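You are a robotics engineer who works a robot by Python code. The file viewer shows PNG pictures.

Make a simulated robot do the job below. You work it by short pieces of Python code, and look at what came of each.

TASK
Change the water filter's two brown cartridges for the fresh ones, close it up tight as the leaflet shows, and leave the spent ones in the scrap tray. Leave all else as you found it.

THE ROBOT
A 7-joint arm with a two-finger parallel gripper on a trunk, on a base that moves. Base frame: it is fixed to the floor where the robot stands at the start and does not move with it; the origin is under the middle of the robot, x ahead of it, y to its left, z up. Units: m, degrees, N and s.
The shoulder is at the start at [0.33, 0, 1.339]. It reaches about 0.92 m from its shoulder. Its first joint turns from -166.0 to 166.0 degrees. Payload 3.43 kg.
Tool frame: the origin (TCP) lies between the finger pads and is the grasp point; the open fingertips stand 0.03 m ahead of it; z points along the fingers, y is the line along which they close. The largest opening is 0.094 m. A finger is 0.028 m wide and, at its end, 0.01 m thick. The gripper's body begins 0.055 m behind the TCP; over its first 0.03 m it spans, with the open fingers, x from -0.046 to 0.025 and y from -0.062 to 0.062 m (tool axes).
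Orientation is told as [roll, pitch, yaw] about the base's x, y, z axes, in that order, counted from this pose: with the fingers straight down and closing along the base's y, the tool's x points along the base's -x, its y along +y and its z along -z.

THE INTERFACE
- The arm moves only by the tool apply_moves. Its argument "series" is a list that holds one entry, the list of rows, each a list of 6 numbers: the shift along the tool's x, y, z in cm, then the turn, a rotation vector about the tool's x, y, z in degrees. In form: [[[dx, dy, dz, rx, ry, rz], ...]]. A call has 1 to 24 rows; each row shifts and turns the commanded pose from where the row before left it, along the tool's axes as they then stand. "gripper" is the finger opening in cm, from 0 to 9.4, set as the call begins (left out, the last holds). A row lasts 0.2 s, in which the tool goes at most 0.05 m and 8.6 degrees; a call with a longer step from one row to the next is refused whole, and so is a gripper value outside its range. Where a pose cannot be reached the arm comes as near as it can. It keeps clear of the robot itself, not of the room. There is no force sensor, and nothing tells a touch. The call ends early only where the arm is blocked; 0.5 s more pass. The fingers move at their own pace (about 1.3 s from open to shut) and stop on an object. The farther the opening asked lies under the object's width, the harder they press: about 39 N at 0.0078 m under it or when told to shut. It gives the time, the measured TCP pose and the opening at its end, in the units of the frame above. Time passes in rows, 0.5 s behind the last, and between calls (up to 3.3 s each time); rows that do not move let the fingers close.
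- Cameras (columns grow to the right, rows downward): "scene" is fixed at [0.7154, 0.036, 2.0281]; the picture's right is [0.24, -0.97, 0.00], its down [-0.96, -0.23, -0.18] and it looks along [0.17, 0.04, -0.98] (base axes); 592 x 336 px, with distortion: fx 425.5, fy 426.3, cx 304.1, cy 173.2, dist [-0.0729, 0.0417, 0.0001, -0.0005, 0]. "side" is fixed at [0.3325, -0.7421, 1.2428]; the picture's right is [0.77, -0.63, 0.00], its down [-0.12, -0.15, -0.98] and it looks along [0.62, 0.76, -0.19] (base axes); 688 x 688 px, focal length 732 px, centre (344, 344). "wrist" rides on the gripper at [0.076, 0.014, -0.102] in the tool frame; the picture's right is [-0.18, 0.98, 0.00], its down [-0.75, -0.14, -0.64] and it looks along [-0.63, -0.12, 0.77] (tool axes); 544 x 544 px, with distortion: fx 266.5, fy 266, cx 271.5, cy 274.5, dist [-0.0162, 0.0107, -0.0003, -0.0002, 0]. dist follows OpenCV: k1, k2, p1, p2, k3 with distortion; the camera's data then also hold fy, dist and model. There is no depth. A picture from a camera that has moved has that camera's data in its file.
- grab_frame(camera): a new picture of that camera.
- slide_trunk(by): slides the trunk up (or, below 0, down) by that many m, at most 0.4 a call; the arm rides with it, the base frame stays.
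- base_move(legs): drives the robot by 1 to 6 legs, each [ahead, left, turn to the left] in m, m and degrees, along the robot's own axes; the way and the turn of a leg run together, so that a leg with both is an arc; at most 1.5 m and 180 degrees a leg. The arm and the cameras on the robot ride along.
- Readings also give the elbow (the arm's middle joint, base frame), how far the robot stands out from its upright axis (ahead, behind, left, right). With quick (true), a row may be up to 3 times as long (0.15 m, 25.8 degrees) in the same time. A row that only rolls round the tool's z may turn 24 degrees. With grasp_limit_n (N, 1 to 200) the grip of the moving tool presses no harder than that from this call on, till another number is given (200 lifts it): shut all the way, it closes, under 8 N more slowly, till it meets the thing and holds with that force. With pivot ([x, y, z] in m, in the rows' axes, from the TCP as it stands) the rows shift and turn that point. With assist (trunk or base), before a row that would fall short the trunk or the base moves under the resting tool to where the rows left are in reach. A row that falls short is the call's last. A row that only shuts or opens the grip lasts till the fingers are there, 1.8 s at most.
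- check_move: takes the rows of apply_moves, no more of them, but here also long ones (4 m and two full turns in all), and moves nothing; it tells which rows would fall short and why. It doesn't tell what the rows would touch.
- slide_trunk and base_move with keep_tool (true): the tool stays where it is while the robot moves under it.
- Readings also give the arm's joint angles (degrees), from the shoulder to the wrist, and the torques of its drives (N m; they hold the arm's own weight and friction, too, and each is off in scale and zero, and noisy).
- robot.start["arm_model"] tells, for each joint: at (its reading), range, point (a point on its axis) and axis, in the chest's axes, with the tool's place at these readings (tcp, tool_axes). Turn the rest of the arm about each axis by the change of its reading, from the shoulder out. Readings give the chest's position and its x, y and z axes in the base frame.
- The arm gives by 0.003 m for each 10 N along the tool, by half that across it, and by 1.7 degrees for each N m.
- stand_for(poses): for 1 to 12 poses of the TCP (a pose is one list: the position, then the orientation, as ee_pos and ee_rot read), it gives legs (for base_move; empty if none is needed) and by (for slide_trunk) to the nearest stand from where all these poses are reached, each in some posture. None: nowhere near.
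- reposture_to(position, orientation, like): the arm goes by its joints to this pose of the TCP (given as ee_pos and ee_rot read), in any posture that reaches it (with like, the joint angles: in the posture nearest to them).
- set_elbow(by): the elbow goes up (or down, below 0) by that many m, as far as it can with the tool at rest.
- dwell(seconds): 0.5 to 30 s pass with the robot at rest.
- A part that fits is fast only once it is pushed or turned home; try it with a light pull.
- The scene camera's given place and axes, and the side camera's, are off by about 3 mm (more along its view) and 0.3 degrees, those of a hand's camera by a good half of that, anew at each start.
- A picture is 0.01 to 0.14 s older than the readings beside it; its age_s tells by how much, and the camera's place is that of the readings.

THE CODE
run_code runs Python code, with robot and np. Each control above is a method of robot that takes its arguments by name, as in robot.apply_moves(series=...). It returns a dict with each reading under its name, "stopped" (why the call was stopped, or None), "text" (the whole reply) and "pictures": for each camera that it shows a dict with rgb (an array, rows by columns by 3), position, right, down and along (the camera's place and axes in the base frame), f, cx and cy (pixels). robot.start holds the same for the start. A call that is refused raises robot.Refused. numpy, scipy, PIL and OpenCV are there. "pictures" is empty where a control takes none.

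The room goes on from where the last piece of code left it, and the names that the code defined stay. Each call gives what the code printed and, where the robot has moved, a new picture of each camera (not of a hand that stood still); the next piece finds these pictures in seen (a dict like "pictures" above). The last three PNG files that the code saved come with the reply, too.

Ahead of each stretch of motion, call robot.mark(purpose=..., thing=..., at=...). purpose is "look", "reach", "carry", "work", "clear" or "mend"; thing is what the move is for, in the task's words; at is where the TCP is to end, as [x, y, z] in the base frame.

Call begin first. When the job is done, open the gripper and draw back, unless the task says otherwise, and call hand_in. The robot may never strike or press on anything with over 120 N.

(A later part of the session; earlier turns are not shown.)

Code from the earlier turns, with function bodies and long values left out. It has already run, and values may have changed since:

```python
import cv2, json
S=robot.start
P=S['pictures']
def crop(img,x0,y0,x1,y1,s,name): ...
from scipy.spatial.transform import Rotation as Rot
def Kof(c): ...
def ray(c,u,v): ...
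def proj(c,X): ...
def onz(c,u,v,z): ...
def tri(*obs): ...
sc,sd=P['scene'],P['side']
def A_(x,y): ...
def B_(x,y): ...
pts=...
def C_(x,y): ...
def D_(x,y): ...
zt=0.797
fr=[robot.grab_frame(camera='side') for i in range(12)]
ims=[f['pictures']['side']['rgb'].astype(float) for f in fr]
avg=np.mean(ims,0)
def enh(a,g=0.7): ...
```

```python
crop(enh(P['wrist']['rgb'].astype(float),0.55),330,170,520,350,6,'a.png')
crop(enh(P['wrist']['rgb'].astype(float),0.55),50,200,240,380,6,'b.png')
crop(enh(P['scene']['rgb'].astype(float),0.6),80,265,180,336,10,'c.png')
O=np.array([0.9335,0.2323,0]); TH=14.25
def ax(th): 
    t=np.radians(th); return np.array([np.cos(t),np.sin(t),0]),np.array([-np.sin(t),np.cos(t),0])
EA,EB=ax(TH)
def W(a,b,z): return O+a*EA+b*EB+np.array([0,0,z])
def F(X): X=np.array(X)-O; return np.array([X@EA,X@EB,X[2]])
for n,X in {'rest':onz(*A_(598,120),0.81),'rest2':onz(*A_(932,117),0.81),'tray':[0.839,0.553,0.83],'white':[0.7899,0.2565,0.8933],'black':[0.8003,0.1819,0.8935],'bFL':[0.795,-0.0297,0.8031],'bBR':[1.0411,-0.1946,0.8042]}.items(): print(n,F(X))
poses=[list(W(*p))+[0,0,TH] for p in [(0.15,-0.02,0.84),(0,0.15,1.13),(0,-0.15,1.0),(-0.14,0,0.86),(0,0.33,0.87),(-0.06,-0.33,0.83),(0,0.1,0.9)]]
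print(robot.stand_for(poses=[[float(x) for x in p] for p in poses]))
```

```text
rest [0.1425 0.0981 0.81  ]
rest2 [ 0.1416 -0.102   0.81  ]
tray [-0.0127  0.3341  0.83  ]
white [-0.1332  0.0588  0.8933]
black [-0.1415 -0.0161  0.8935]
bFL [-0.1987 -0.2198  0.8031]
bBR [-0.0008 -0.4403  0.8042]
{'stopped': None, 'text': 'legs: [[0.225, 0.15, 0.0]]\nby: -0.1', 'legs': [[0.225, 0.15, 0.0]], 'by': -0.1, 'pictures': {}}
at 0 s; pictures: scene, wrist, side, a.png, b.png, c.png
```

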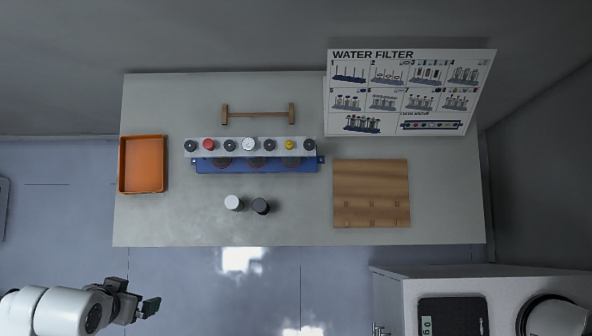

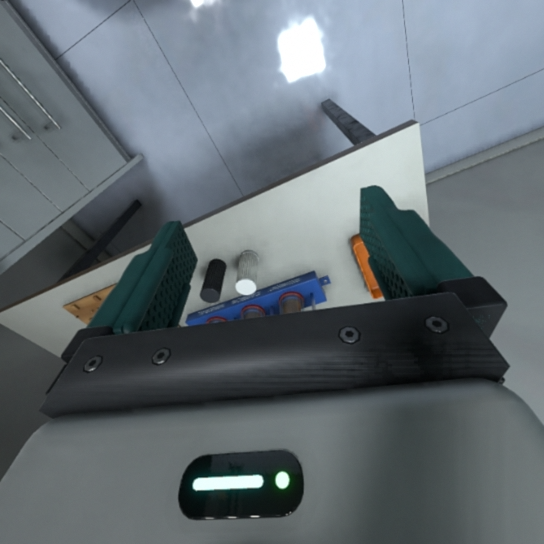

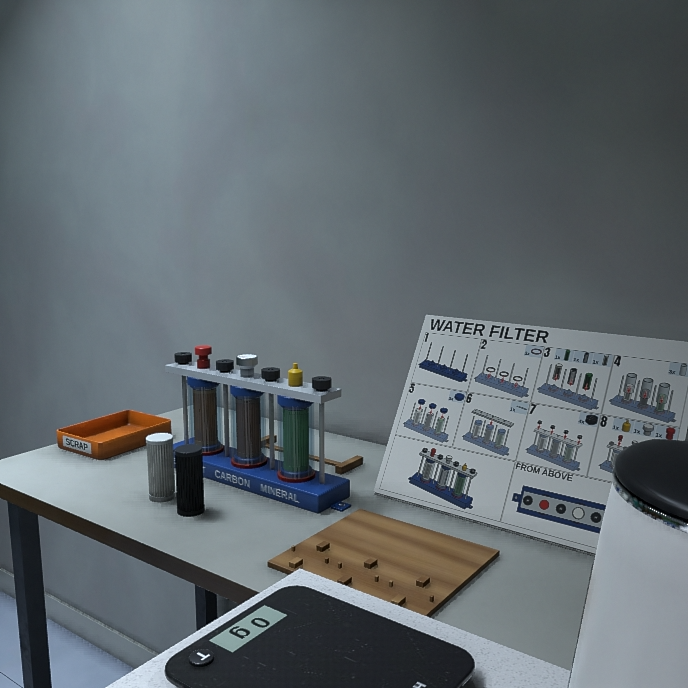

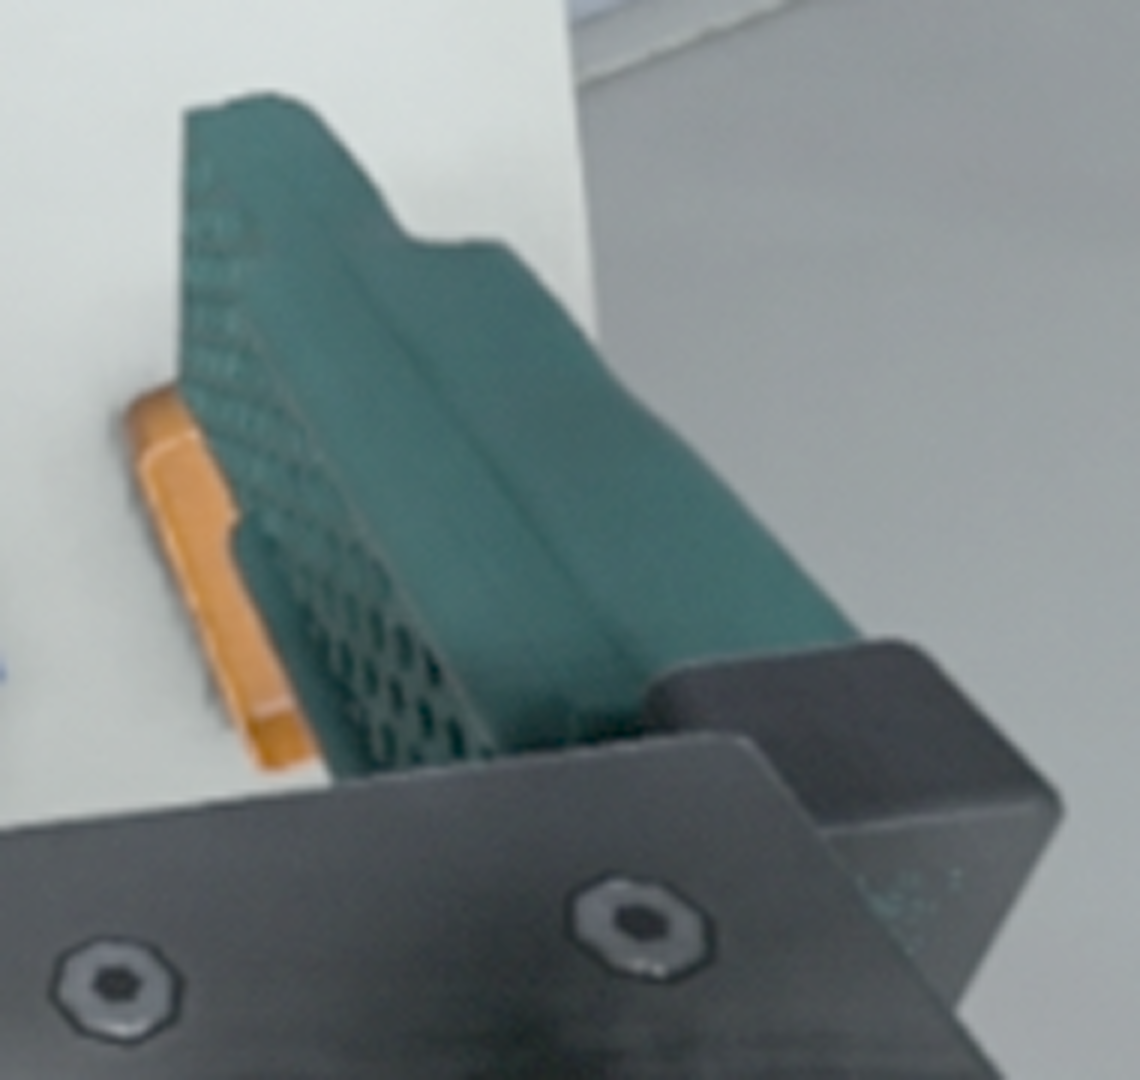

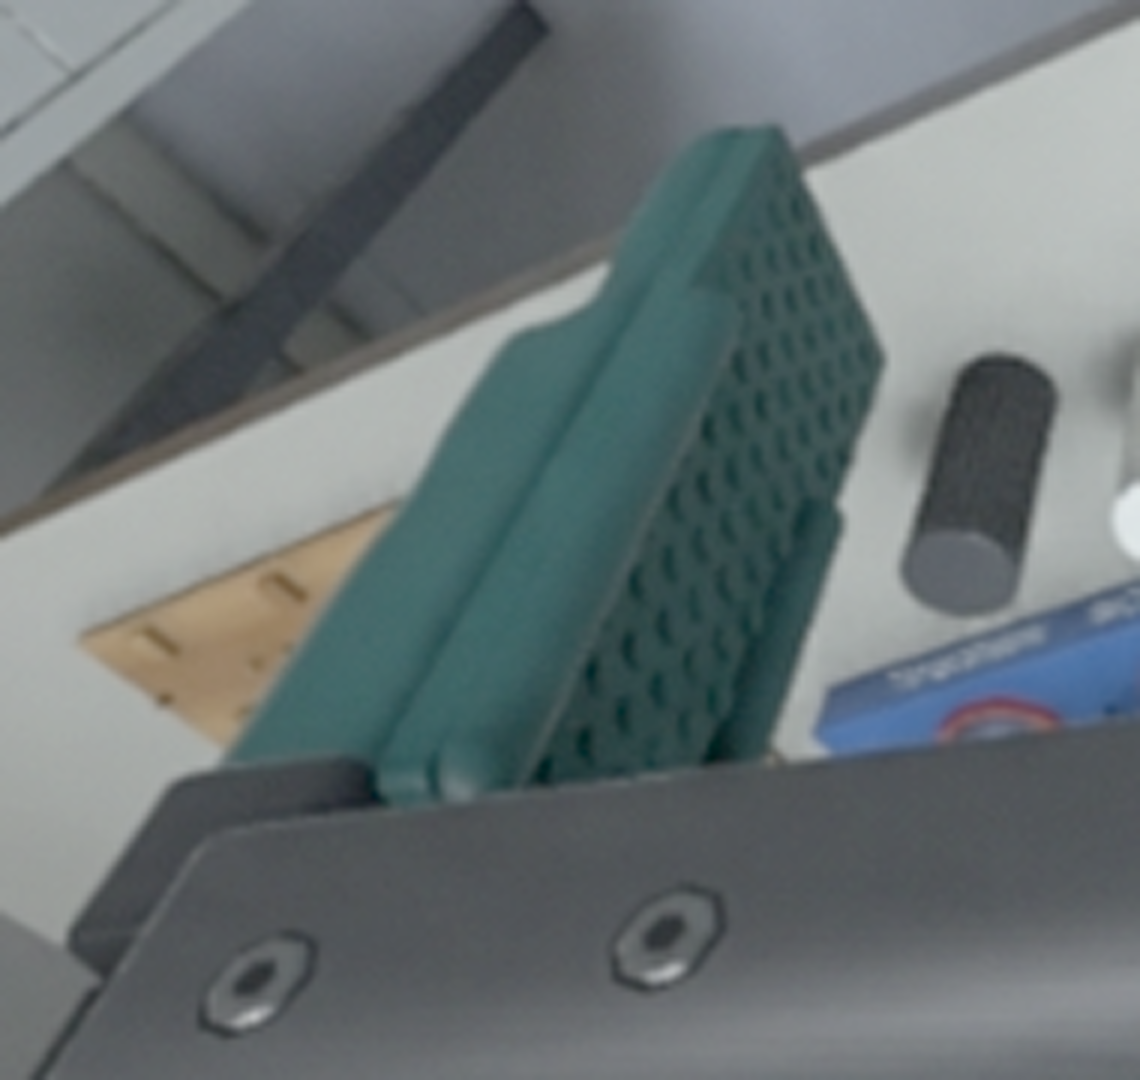

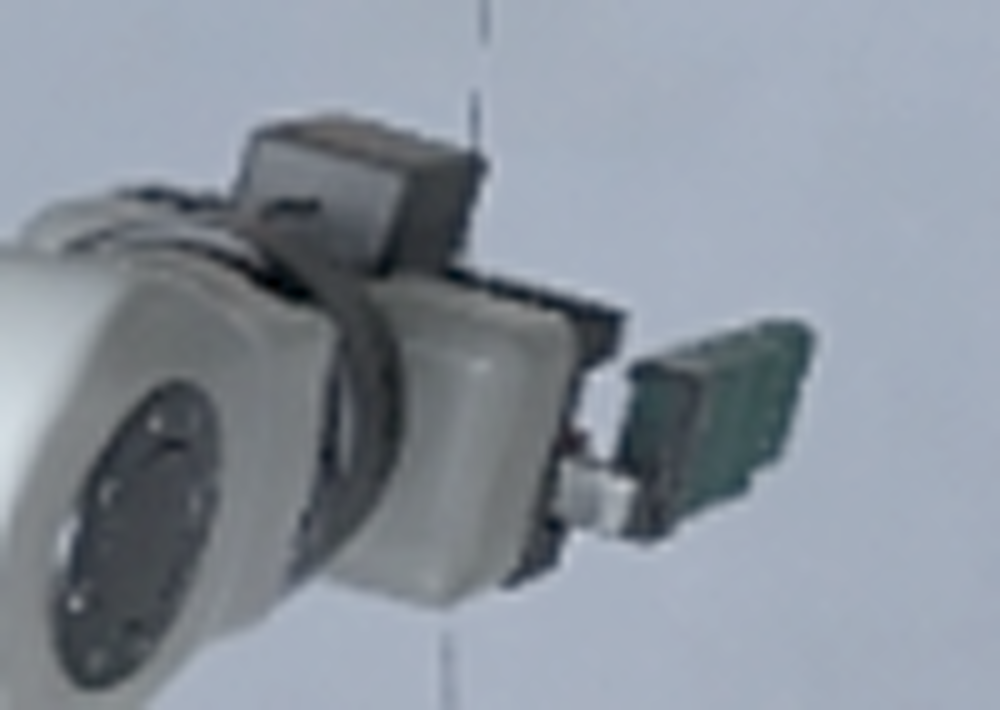

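```python
R0=np.diag([-1.,1,-1])
def Rof(rpy): return Rot.from_euler('xyz',rpy,degrees=True).as_matrix()@R0
def rpyof(R): return Rot.from_matrix(R@R0.T).as_euler('xyz',degrees=True)
wr=P['wrist']; Rt=Rof(S['ee_rot']); pt=np.array(S['ee_pos'])
CT=dict(wr); CT['position']=Rt.T@(wr['position']-pt)
for k in('right','down','along'): CT[k]=Rt.T@wr[k]
print({k:CT[k] for k in('position','right','down','along')})
def onx(c,u,v,x,i=0):
    o,r=ray(c,u,v); return o+r*(x-o[i])/r[i]
for (x,y) in [(187,110),(280,95),(320,120),(412,238),(500,243),(630,390),(720,480),(860,638),(910,643),(1062,800),(240,305),(497,755)]:
    print((x,y),onx(CT,330+(x+.5)/6-.5,170+(y+.5)/6-.5,0.014))
print()
for (x,y) in [(778,125),(710,130),(600,298),(510,340),(400,510),(225,765),(180,780)]:
    print((x,y),onx(CT,50+(x+.5)/6-.5,200+(y+.5)/6-.5,0.014))
print('inner face')
for (x,y) in [(778,125),(885,358),(835,500),(735,295),(530,785)]:
    print((x,y),onx(CT,50+(x+.5)/6-.5,200+(y+.5)/6-.5,-0.047,1))
for (x,y) in [(187,110),(180,385),(238,515),(240,305),(497,755)]:
    print((x,y),onx(CT,330+(x+.5)/6-.5,170+(y+.5)/6-.5,0.047,1))
# part sizes from side view
def side_rz(u,v,C):
    # point on the vertical plane through C facing the camera: lateral offset and z
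    o,r=ray(sd,u,v); n=np.array([C[0]-o[0],C[1]-o[1],0]); n/=np.linalg.norm(n)
    X=o+r*((np.array(C)-o)@n)/(r@n); t=np.array([n[1],-n[0],0]); return round(float((X-C)@t),4),round(float(X[2]),4)
def E_(x,y): return 160+(x+.5)/7-.5,338+(y+.5)/7-.5
for n,C,L in [('n4',W(0,-.15,0),[(1065,282),(1199,282),(1066,342),(1199,342),(1090,362),(1172,362)]),
 ('yel',W(0,-.1,0),[(897,238),(998,238),(900,330),(998,330),(931,177),(964,177)]),
 ('gauge',W(0,0,0),[(535,129),(683,129),(536,183),(683,183),(563,265),(657,265)]),
 ('red',W(0,.1,0),[(245,63),(360,63),(247,108),(360,108),(260,155),(348,155),(261,204),(348,204)])]:
    print(n,[side_rz(*E_(*p),C) for p in L])
def G_(x,y): return 185+(x+.5)/8-.5,370+(y+.5)/8-.5
print('green',[side_rz(*G_(*p),W(0,-.1,0)) for p in [(742,235),(1033,235),(785,310),(988,310),(787,790),(990,790),(738,838),(1046,838),(748,700),(1035,700)]])
print('white',[side_rz(*B_(*p)[1:],np.array([0.7899,0.2565,0])) for p in [(29,537),(165,537),(44,838),(173,838)]])
print('black',[side_rz(*B_(*p)[1:],np.array([0.8003,0.1819,0])) for p in [(175,594),(313,594),(186,908),(324,908)]])
print('bar',[side_rz(*E_(*p),np.array([0.9495,0.0628,0])) for p in [(1128,402),(1128,458)]])
print('base',[side_rz(*B_(*p)[1:],np.array([0.9372,0.0534,0])) for p in [(892,829),(892,913)]])
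```

```text
{'position': array([ 0.0766,  0.0129, -0.1016]), 'right': array([-0.1841,  0.9829, -0.0002]), 'down': array([-0.7555, -0.1417, -0.6395]), 'along': array([-0.6286, -0.1177,  0.7688])}
(187, 110) [0.014  0.0494 0.0364]
(280, 95) [0.014  0.0574 0.0361]
(320, 120) [0.014  0.0589 0.0299]
(412, 238) [0.014  0.0586 0.0078]
(500, 243) [0.014  0.0637 0.005 ]
(630, 390) [ 0.014   0.0636 -0.0153]
(720, 480) [ 0.014   0.064  -0.0254]
(860, 638) [ 0.014   0.0639 -0.0396]
(910, 643) [ 0.014   0.0658 -0.0404]
(1062, 800) [ 0.014   0.066  -0.0514]
(240, 305) [0.014  0.0445 0.0022]
(497, 755) [ 0.014   0.0442 -0.0443]

(778, 125) [ 0.014  -0.0526  0.0355]
(710, 130) [ 0.014  -0.06    0.0371]
(600, 298) [ 0.014  -0.0607  0.0085]
(510, 340) [ 0.014  -0.067   0.0041]
(400, 510) [ 0.014  -0.0666 -0.0167]
(225, 765) [ 0.014  -0.0669 -0.0398]
(180, 780) [ 0.014  -0.0695 -0.0406]
inner face
(778, 125) [ 0.0193 -0.047   0.0238]
(885, 358) [-0.0066 -0.047   0.0241]
(835, 500) [-0.0068 -0.047   0.0033]
(735, 295) [ 0.0148 -0.047   0.0041]
(530, 785) [ 0.0117 -0.047  -0.0424]
(187, 110) [0.0182 0.047  0.0272]
(180, 385) [-0.0085  0.047   0.0271]
(238, 515) [-0.0096  0.047   0.0078]
(240, 305) [0.0091 0.047  0.0103]
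(497, 755) [ 0.0085  0.047  -0.0393]
n4 [(-0.0158, 0.9896), (0.0123, 0.9894), (-0.0157, 0.9766), (0.0122, 0.9764), (-0.0107, 0.9722), (0.0065, 0.9721)]
yel [(-0.013, 0.9922), (0.0087, 0.9919), (-0.0127, 0.9718), (0.0084, 0.9715), (-0.0056, 1.0055), (0.0015, 1.0054)]
gauge [(-0.0187, 1.004), (0.0145, 1.0031), (-0.0188, 0.9915), (0.0142, 0.9905), (-0.0133, 0.9723), (0.0079, 0.9716)]
red [(-0.0156, 1.0076), (0.0112, 1.0066), (-0.0155, 0.9967), (0.0109, 0.9956), (-0.0129, 0.9851), (0.0077, 0.9843), (-0.0131, 0.9732), (0.0073, 0.9723)]
green [(-0.0294, 0.9499), (0.0257, 0.9489), (-0.0215, 0.935), (0.017, 0.9343), (-0.0226, 0.8389), (0.0165, 0.8379), (-0.0322, 0.8294), (0.0273, 0.8279), (-0.0298, 0.8574), (0.0254, 0.856)]
white [(-0.0216, 0.895), (0.0182, 0.8917), (-0.022, 0.7986), (0.0164, 0.7945)]
black [(-0.0213, 0.8944), (0.0177, 0.8915), (-0.0223, 0.798), (0.0174, 0.7942)]
bar [(-0.0008, 0.972), (-0.0009, 0.9602)]
base [(-0.0016, 0.8259), (-0.0018, 0.8)]
at 0 s; pictures: none, as the robot has not moved
```

```python
def show(r):
    print({k:r.get(k) for k in ('stopped','clock','ee_pos','ee_rot','finger_gap','joint angles','joint torques')})
robot.mark(purpose='reach',thing='water filter',at=[0.649,0.526,1.167])
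r=robot.base_move(legs=[[0.22,0.023,14.25]])
print(r['text'])
```

```text
clock: 2.4
ee_pos: [0.6432, 0.5249, 1.1672]
ee_rot: [-0.1, 0.0, 14.3]
finger_gap: 0.0939
joint angles: [-115.1, 92.9, 87.1, 109.9, -93.7, -91.8, 5.1]
joint torques: [-0.54, 17.9, -10.22, 0.49, -0.98, 0.16, 0.05]
elbow: [0.3207, 0.4395, 1.3587]
trunk travel left (down, up): [-0.534, 0.076]
robot x, y, heading: [0.2086, 0.0489, 14.6]
stands out: [0.583, 0.45, 0.458, 0.324]
chest position: [0.5302, 0.1314, 1.3394]
chest axes: [[0.9688, 0.2477, -0.0002], [-0.2477, 0.9688, -0.0002], [0.0001, 0.0002, 1.0]]
at 2 s; pictures: scene, wrist, side
```

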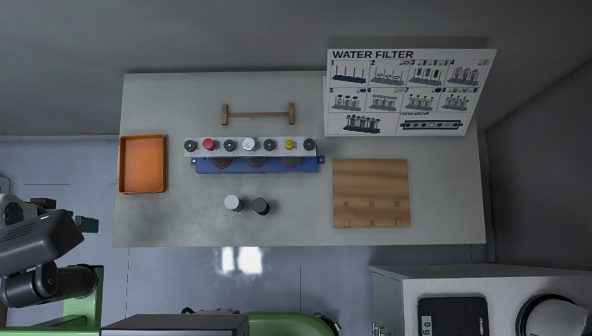

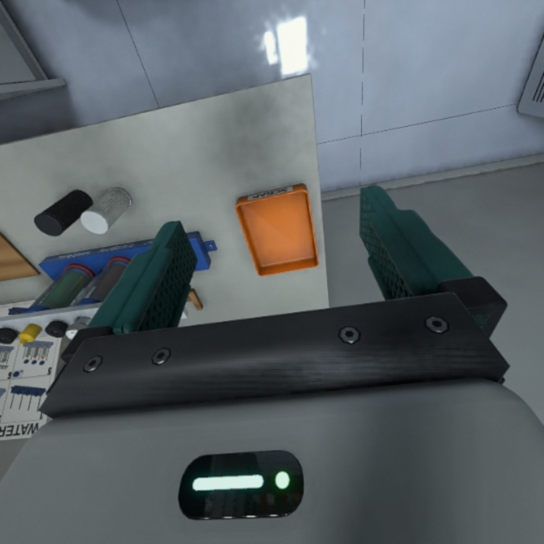

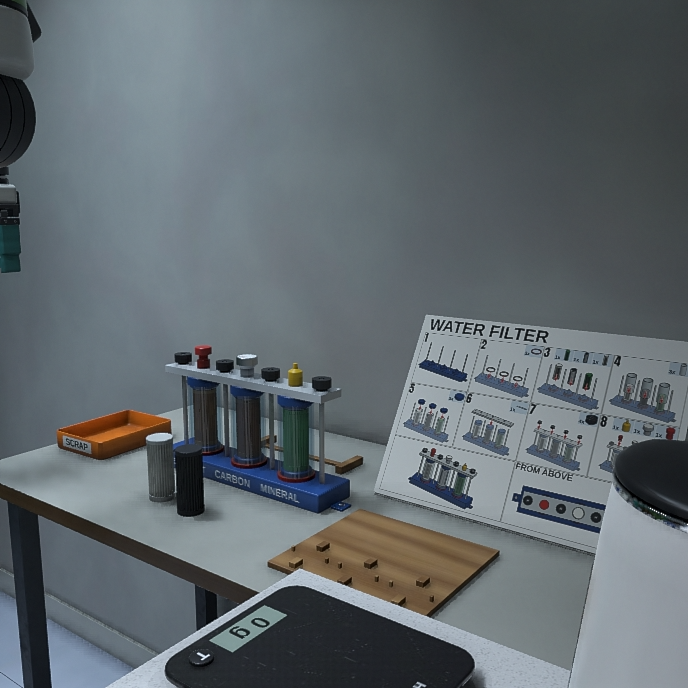

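```python
class St: pass
st=St(); st.p=np.array([0.643,0.5249,1.1676]); st.yaw=14.34; st.last=r; st.log=[]; st.views=[]
def Ry(yaw): return Rof([0,0,yaw])
def send(poses,grip=None,**kw):
    """poses: list of (pos,yaw) one for each row"""
    out=None
    for i in range(0,len(poses),24):
        rows=[];p,y=st.p.copy(),st.yaw
        for q,yy in poses[i:i+24]:
            d=Ry(y).T@(np.array(q)-p)*100
            rows.append([round(float(x),5) for x in d]+[0.0,0.0,round(float(-(yy-y)),5)])
            p,y=np.array(q,float),yy
        a=dict(series=[rows],**kw)
        if grip is not None and i==0: a['gripper']=float(grip)
        out=robot.apply_moves(**a)
        st.p,st.yaw=p,y; st.last=out
        st.log.append((st.p.copy(),st.yaw,{k:v for k,v in out.items() if k!='pictures'}))
        if out['stopped']: print('STOPPED',out['text']); break
    return out
def rep(tag=''):
    o=st.last; e=np.array(o['ee_pos'])-st.p
    dy=(o['ee_rot'][2]-st.yaw+180)%360-180
    print(tag,'t',o['clock'],'cmd',F(st.p),'phi %.1f'%(st.yaw-TH),'err(mm)',np.round([e@EA*1e3,e@EB*1e3,e[2]*1e3],1),'rp',o['ee_rot'][:2],'dyaw %.1f'%dy,'gap',o['finger_gap'],'q7',o['joint angles'][6],'tq',o['joint torques'],o['stopped'] or '')
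def plan(wps,v=0.22,w=42.,blend=0.03,acc=0.5,vend=None):
    """wps: (pos,yaw[,speed of the leg that ends there])"""
    N=[np.r_[st.p,st.yaw]]+[np.r_[x[0],x[1]] for x in wps]; V=[None]+[x[2] if len(x)>2 else v for x in wps]
    pts=[N[0]];vs=[V[1]]
    def line(a,b,vv):
        for t in np.linspace(0,1,200)[1:]: pts.append(a+(b-a)*t); vs.append(vv)
    cur=N[0]
    for i in range(1,len(N)):
        if i<len(N)-1:
            l1=np.linalg.norm((N[i]-N[i-1])[:3]);l2=np.linalg.norm((N[i+1]-N[i])[:3])
            bl=blend[i-1] if hasattr(blend,'__len__') else blend
            a=N[i]+(N[i-1]-N[i])*min(0.5,bl/max(l1,1e-9));b=N[i]+(N[i+1]-N[i])*min(0.5,bl/max(l2,1e-9))
            line(cur,a,V[i])
            for t in np.linspace(0,1,100)[1:]: pts.append((1-t)**2*a+2*t*(1-t)*N[i]+t*t*b); vs.append(V[i]*(1-t)+V[i+1]*t)
            cur=b
        else: line(cur,N[i],V[i])
    pts=np.array(pts);vs=np.array(vs);d=np.diff(pts,axis=0)
    ds=np.maximum(np.linalg.norm(d[:,:3],axis=1),np.abs(d[:,3])/w*v)+1e-9
    vv=vs.copy();vv[0]=0.02;vv[-1]=0.01
    for i in range(1,len(vv)): vv[i]=min(vv[i],np.sqrt(vv[i-1]**2+2*acc*ds[i-1]))
    for i in range(len(vv)-2,-1,-1): vv[i]=min(vv[i],np.sqrt(vv[i+1]**2+2*acc*ds[i]))
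    T=np.r_[0,np.cumsum(ds/((vv[1:]+vv[:-1])/2))]
    n=max(1,int(np.ceil(T[-1]/0.2)))
    out=[]
    for t in np.linspace(0,T[-1],n+1)[1:]:
        x=np.array([np.interp(t,T,pts[:,k]) for k in range(4)]); out.append((x[:3],x[3]))
    return out
def go(wps,grip=None,kw={},**k):
    ps=plan(wps,**k); o=send(ps,grip,**kw); rep('%d rows'%len(ps)); return o
def wp(a,b,z,phi,v=None): return (W(a,b,z),TH+phi) if v is None else (W(a,b,z),TH+phi,v)
def mark(purpose,thing,p): robot.mark(purpose=purpose,thing=thing,at=[round(float(x),4) for x in p])
def snap(cams=('wrist','side')):
    d={c:robot.grab_frame(camera=c)['pictures'][c] for c in cams}
    d['cmd']=(st.p.copy(),st.yaw); d['read']={k:v for k,v in st.last.items() if k!='pictures'}; st.views.append(d); return d
mark('reach','right-hand nut',W(0,-0.15,1.005))
o=go([wp(-0.03,0.0,1.09,-100)],grip=4.6)
print(o['text']); print(o['pictures'].keys())
v=snap()
```

```text
14 rows t 6.1 cmd [-0.03  0.    1.09] phi -100.0 err(mm) [-0.6 -1.6  0.5] rp [0.1, -0.1] dyaw -0.1 gap 0.0455 q7 43.0 tq [-1.12, 16.82, -10.29, 2.15, -0.91, 0.23, 0.01] 
clock: 6.1
ee_pos: [0.9042, 0.2232, 1.0905]
ee_rot: [0.1, -0.1, -85.8]
finger_gap: 0.0455
joint angles: [-57.3, 80.7, 90.2, 114.7, -81.4, -93.6, 43.0]
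joint torques: [-1.12, 16.82, -10.29, 2.15, -0.91, 0.23, 0.01]
elbow: [0.6824, 0.4668, 1.2818]
joints allow a turn about the tool's z of: [50.0, -220.0]
trunk travel left (down, up): [-0.534, 0.076]
robot x, y, heading: [0.2081, 0.0487, 14.6]
stands out: [0.817, 0.45, 0.363, 0.324]
chest position: [0.5298, 0.131, 1.3399]
chest axes: [[0.9689, 0.2473, -0.0002], [-0.2473, 0.9689, -0.0001], [0.0002, 0.0001, 1.0]]
dict_keys([])
at 6 s; pictures: scene, wrist, side
```

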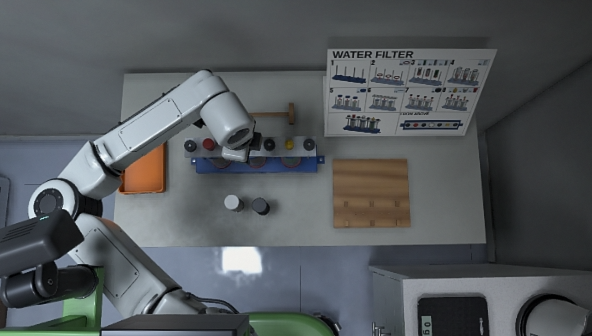

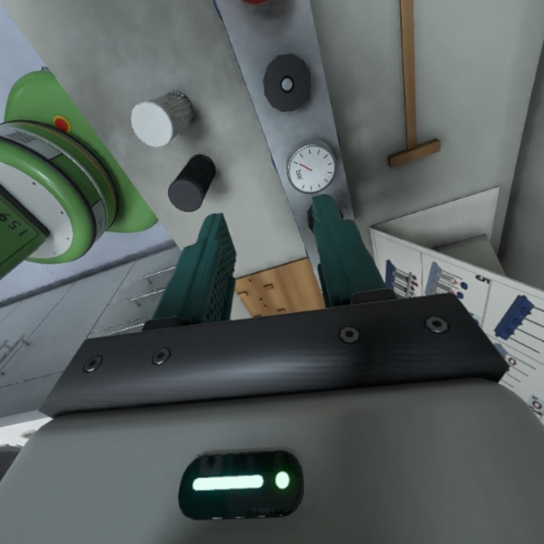

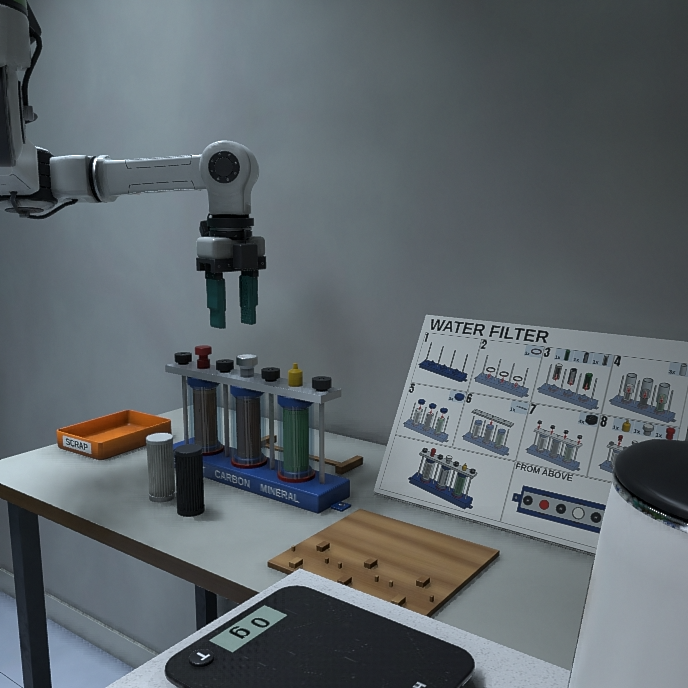

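```python
w1=v['wrist']
crop(enh(w1['rgb'].astype(float),0.7),220,0,380,230,5,'a.png')
crop(enh(v['side']['rgb'].astype(float),0.7),160,200,350,400,6,'b.png')
def rows_of(wps):
    rows=[];p,y=st.p.copy(),st.yaw
    for q,yy in [(x[0],x[1]) for x in wps]:
        d=Ry(y).T@(np.array(q)-p)*100
        rows.append([float(x) for x in d]+[0,0,float(-(yy-y))]);p,y=q,yy
    return [rows]
for ph in (-180,-200,-230):
    print(ph,robot.check_move(series=rows_of([wp(0,-0.15,1.06,ph),wp(0,-0.15,1.005,ph)]))['text'])
print(robot.check_move(series=rows_of([wp(0,-0.15,1.06,-100),wp(0,-0.15,1.005,-100),wp(0,-0.15,1.005,0),wp(0,-0.15,1.005,60),wp(0,-0.15,1.005,90),wp(0,-0.15,1.005,120)]))['text'])
print('n2',F(onz(w1,287,83,0.9895)),'gauge',F(onz(w1,311,166,1.004)),'white',F(onz(w1,152,123,0.8935)),'black',F(onz(w1,186,195,0.8935)))
```

```text
-180 every row is in reach
-200 every row is in reach
-230 every row is in reach
every row is in reach
n2 [0.0005 0.0557 0.9895] gauge [0.0008 0.0068 1.004 ] white [-0.1328  0.0642  0.8935] black [-0.1419 -0.0123  0.8935]
at 6 s; pictures: scene, wrist, side, a.png, b.png
```

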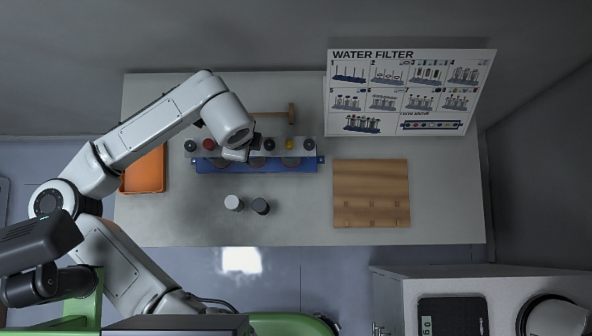

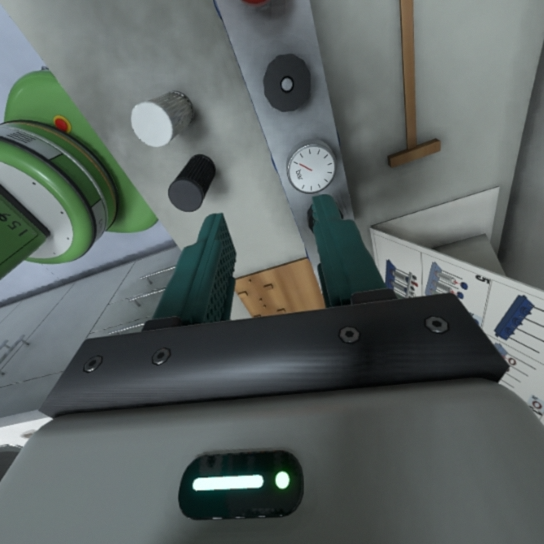

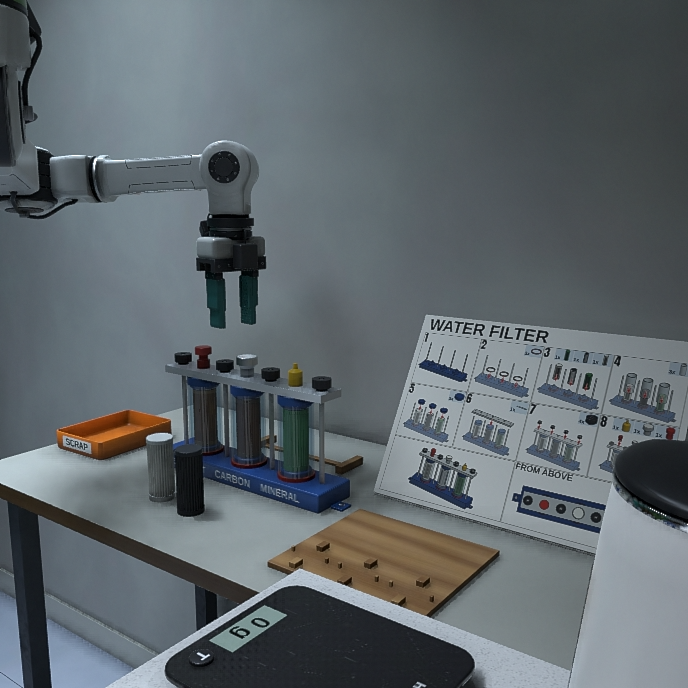

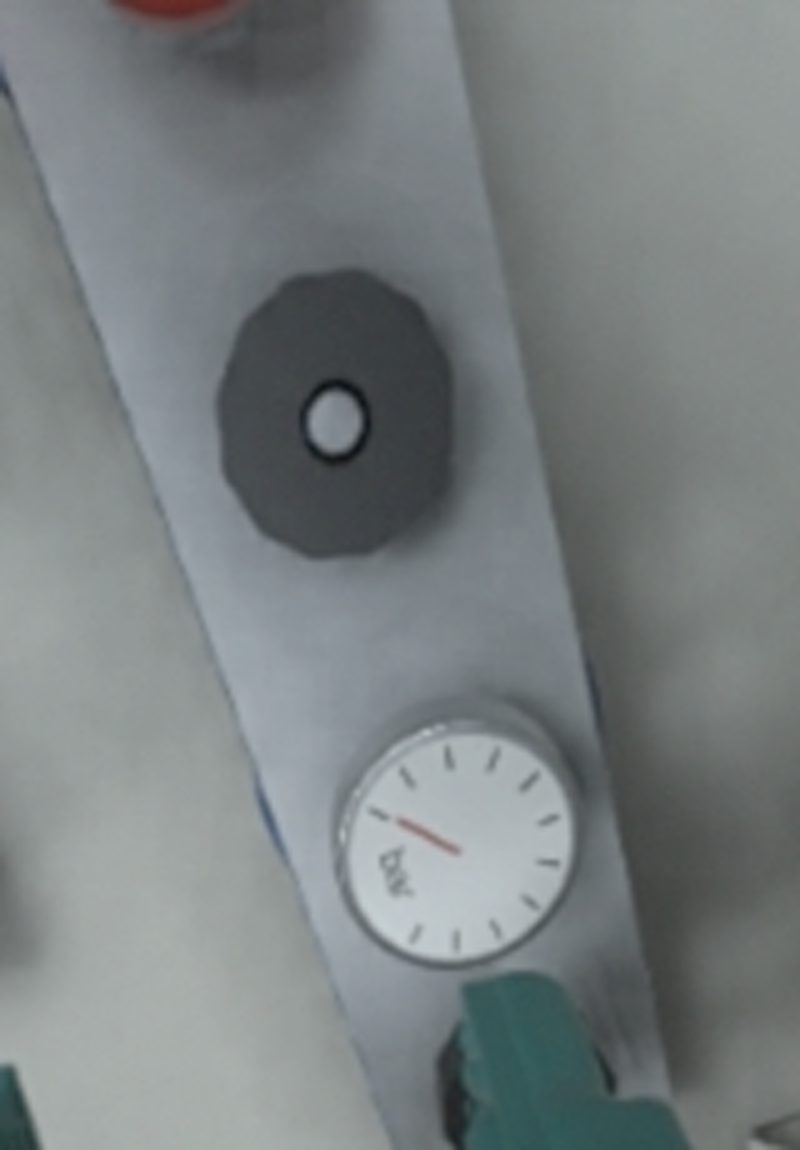

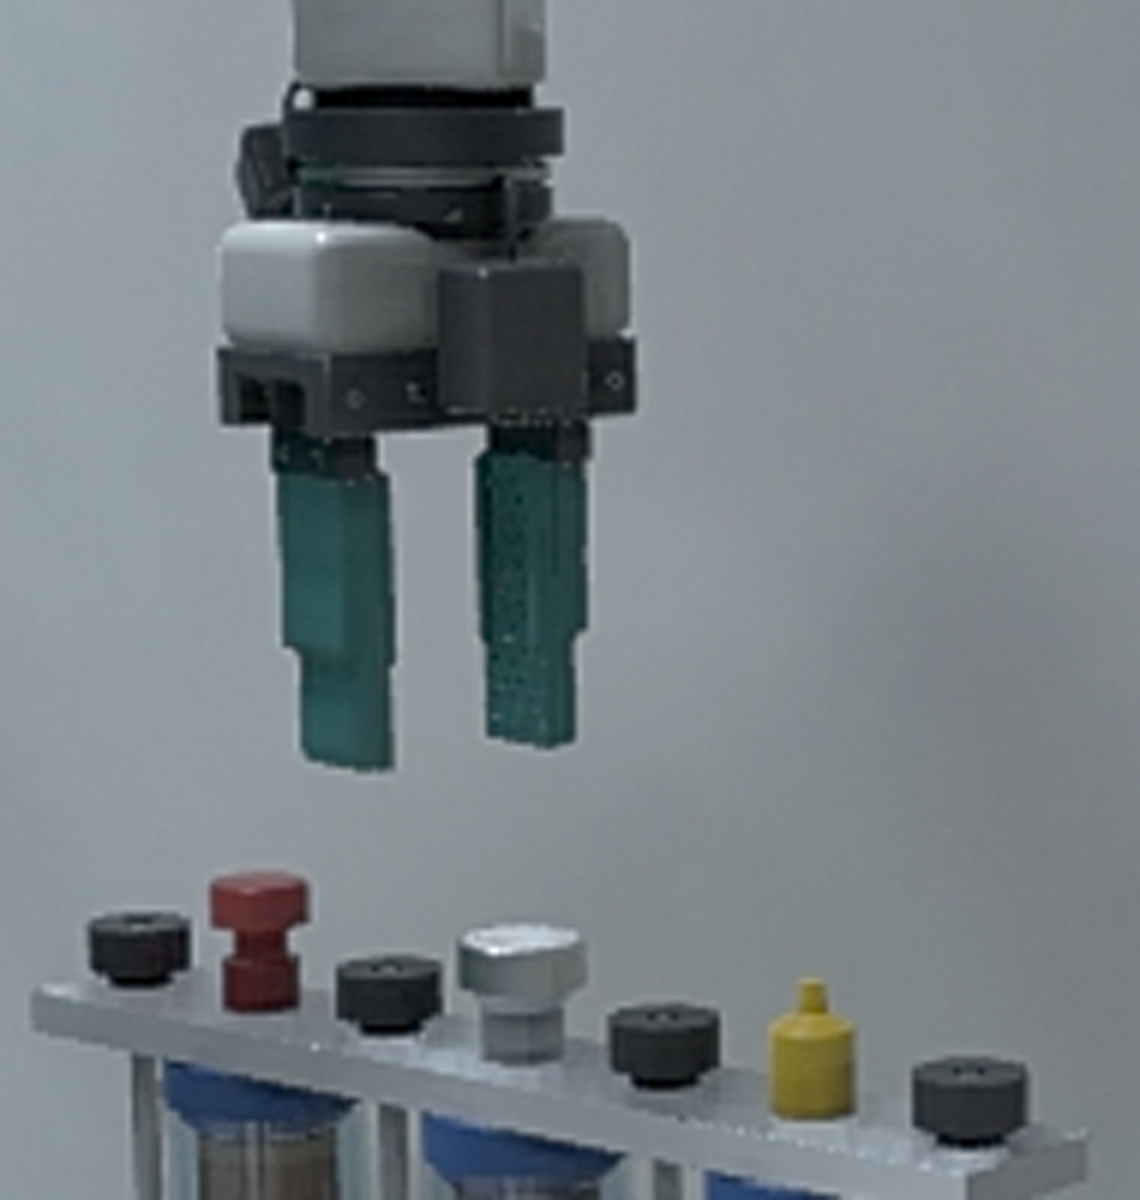

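```python
o=go([wp(0,-0.146,1.05,-190)])
print(o['text'])
v=snap(); w2=v['wrist']
crop(enh(w2['rgb'].astype(float),0.7),180,130,420,330,5,'a.png')
crop(enh(v['side']['rgb'].astype(float),0.7),250,270,390,420,8,'b.png')
```

```text
13 rows t 9.1 cmd [ 0.    -0.146  1.05 ] phi -190.0 err(mm) [ 0.4 -0.6 -0.4] rp [-0.1, -0.4] dyaw 0.1 gap 0.0455 q7 120.6 tq [-0.86, 17.98, -10.62, 2.27, -1.02, 0.24, -0.01] 
clock: 9.1
ee_pos: [0.97, 0.0903, 1.0496]
ee_rot: [-0.1, -0.4, -175.7]
finger_gap: 0.0455
joint angles: [-32.9, 81.0, 95.1, 101.6, -80.4, -87.2, 120.6]
joint torques: [-0.86, 17.98, -10.62, 2.27, -1.02, 0.24, -0.01]
elbow: [0.8058, 0.3739, 1.2805]
joints allow a turn about the tool's z of: [50.0, -300.0]
trunk travel left (down, up): [-0.534, 0.076]
robot x, y, heading: [0.2081, 0.0487, 14.6]
stands out: [0.854, 0.45, 0.325, 0.324]
chest position: [0.5291, 0.1307, 1.3394]
chest axes: [[0.9689, 0.2474, -0.0002], [-0.2474, 0.9689, 0.0], [0.0002, 0.0001, 1.0]]
at 9 s; pictures: scene, wrist, side, a.png, b.png
```

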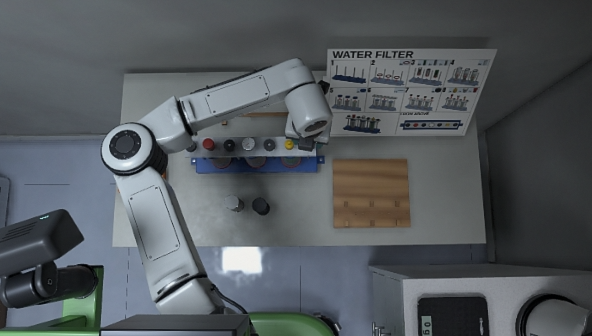

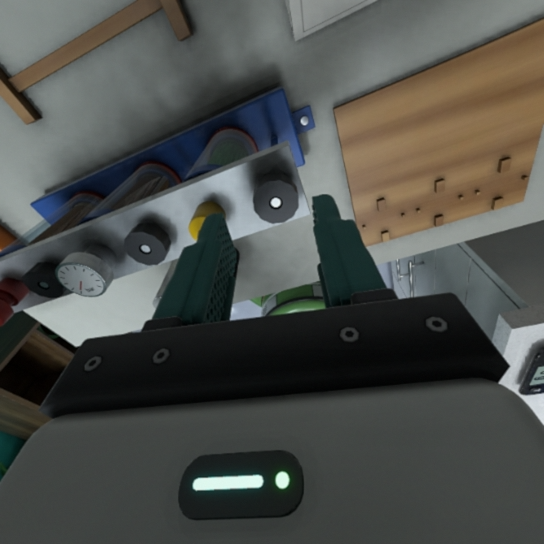

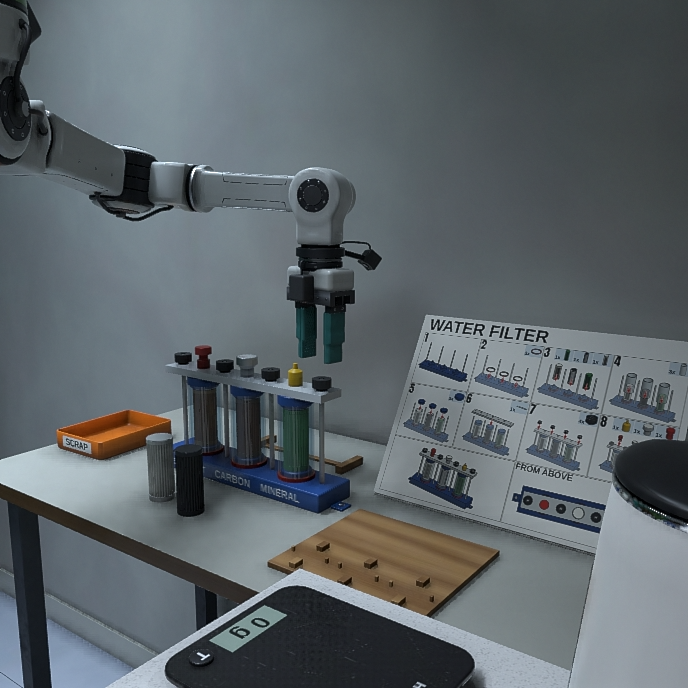

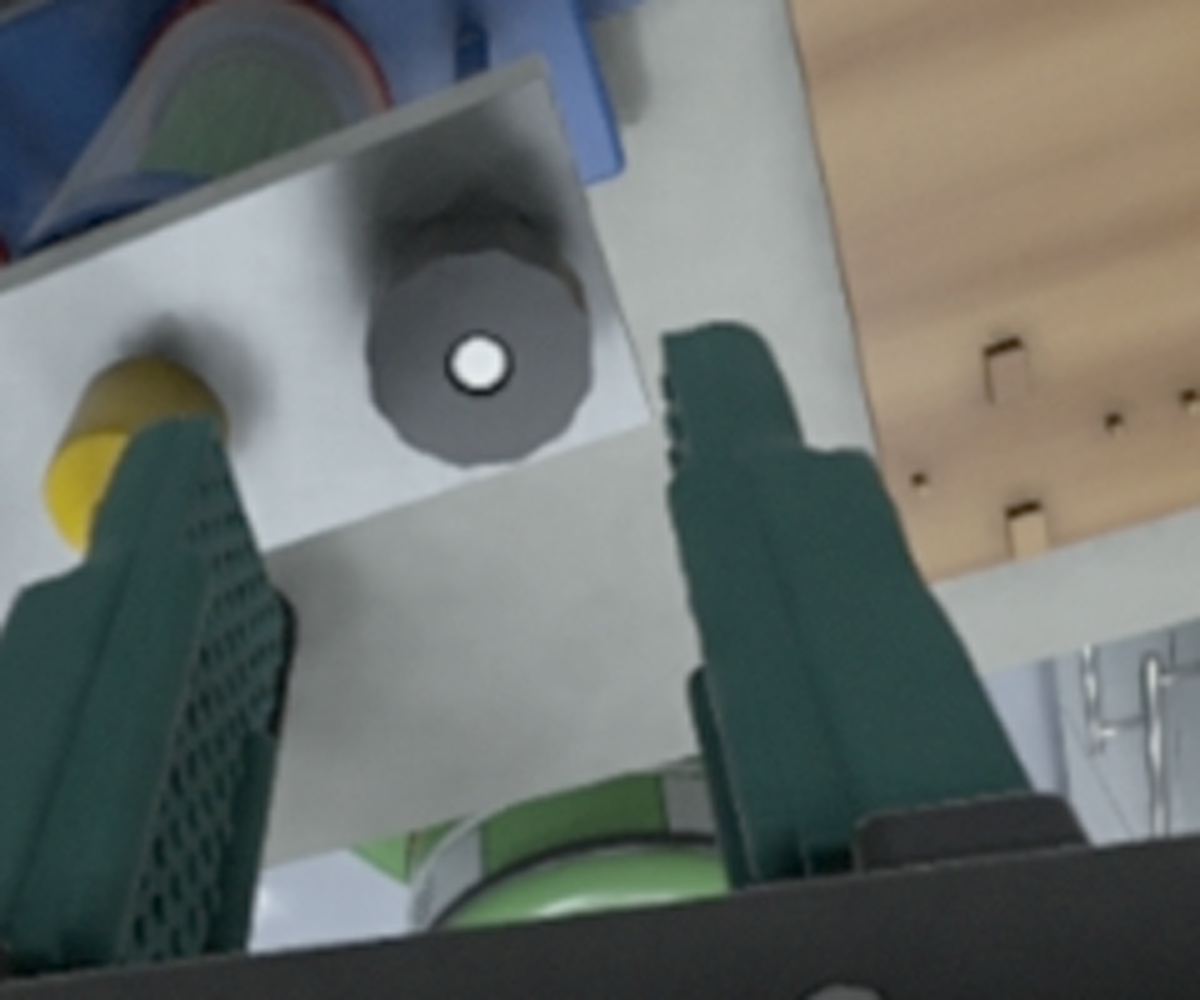

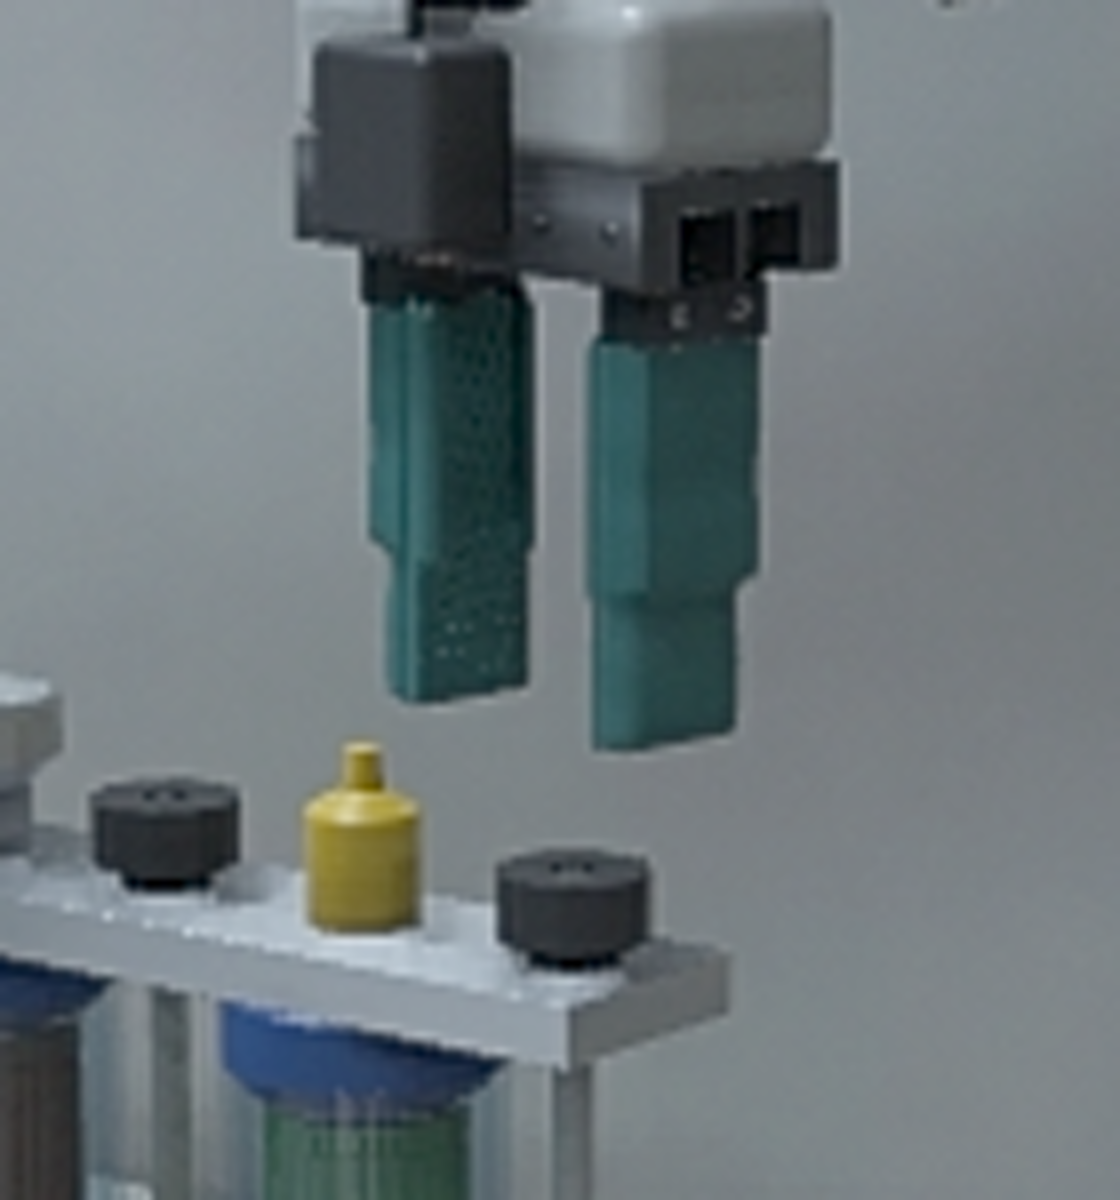

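```python
AM=S['arm_model']
def fk(q):
    p=np.array(AM['tcp']);R=np.array(AM['tool_axes']).T
    for i in range(6,-1,-1):
        a=np.array(AM['axis'][i]);a/=np.linalg.norm(a)
        Q=Rot.from_rotvec(a*np.radians(q[i]-AM['at'][i])).as_matrix();c=np.array(AM['point'][i])
        p=c+Q@(p-c);R=Q@R
    return p,R
def fkw(rd):
    p,R=fk(rd['joint angles']);C=np.array(rd['chest axes']).T
    return np.array(rd['chest position'])+C@p,C@R
w0b=None
V=[(P['wrist'],S),(w1,st.views[0]['read']),(w2,st.views[1]['read'])]
for c,rd in V:
    R=Rof(rd['ee_rot']);p=np.array(rd['ee_pos'])
    pf,Rf=fkw(rd)
    print('ee',p,rd['ee_rot'],'fk',pf,rpyof(Rf))
    print('  cam in tool',R.T@(c['position']-p),[R.T@c[k] for k in('right','down','along')])
def Z(x0,y0,s): return lambda x,y:(x0+(x+.5)/s-.5,y0+(y+.5)/s-.5)
z=Z(180,130,5)
print('n4',F(onz(w2,*z(479,364),0.9895)))
crop(enh(w2['rgb'].astype(float),0.7),0,190,200,330,6,'a.png')
crop(enh(w2['rgb'].astype(float),0.7),150,0,400,140,5,'b.png')
crop(enh(w1['rgb'].astype(float),0.7),110,70,460,250,4,'c.png')
```

```text
ee [0.5366 0.3548 1.1669] [-0.1, -0.1, 0.0] fk [0.5352 0.3542 1.1669] [ 0.004   0.0714 -0.0298]
  cam in tool [ 0.0766  0.0129 -0.1016] [array([-0.1841,  0.9829, -0.0002]), array([-0.7555, -0.1417, -0.6395]), array([-0.6286, -0.1177,  0.7688])]
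ee [0.9042 0.2232 1.0905] [0.1, -0.1, -85.8] fk [0.9035 0.2228 1.0906] [  0.0893  -0.0229 -85.8191]
  cam in tool [ 0.0778  0.0134 -0.1015] [array([-0.1841,  0.9829, -0.0012]), array([-0.7542, -0.1419, -0.6411]), array([-0.6304, -0.1171,  0.7674])]
ee [0.97   0.0903 1.0496] [-0.1, -0.4, -175.7] fk [0.9688 0.0894 1.0491] [  -0.1633   -0.4006 -175.634 ]
  cam in tool [ 0.0767  0.0149 -0.1021] [array([-0.1838,  0.983 ,  0.0005]), array([-0.7556, -0.141 , -0.6397]), array([-0.6288, -0.1179,  0.7686])]
n4 [ 0.0026 -0.1506  0.9895]
at 9 s; pictures: a.png, b.png, c.png
```

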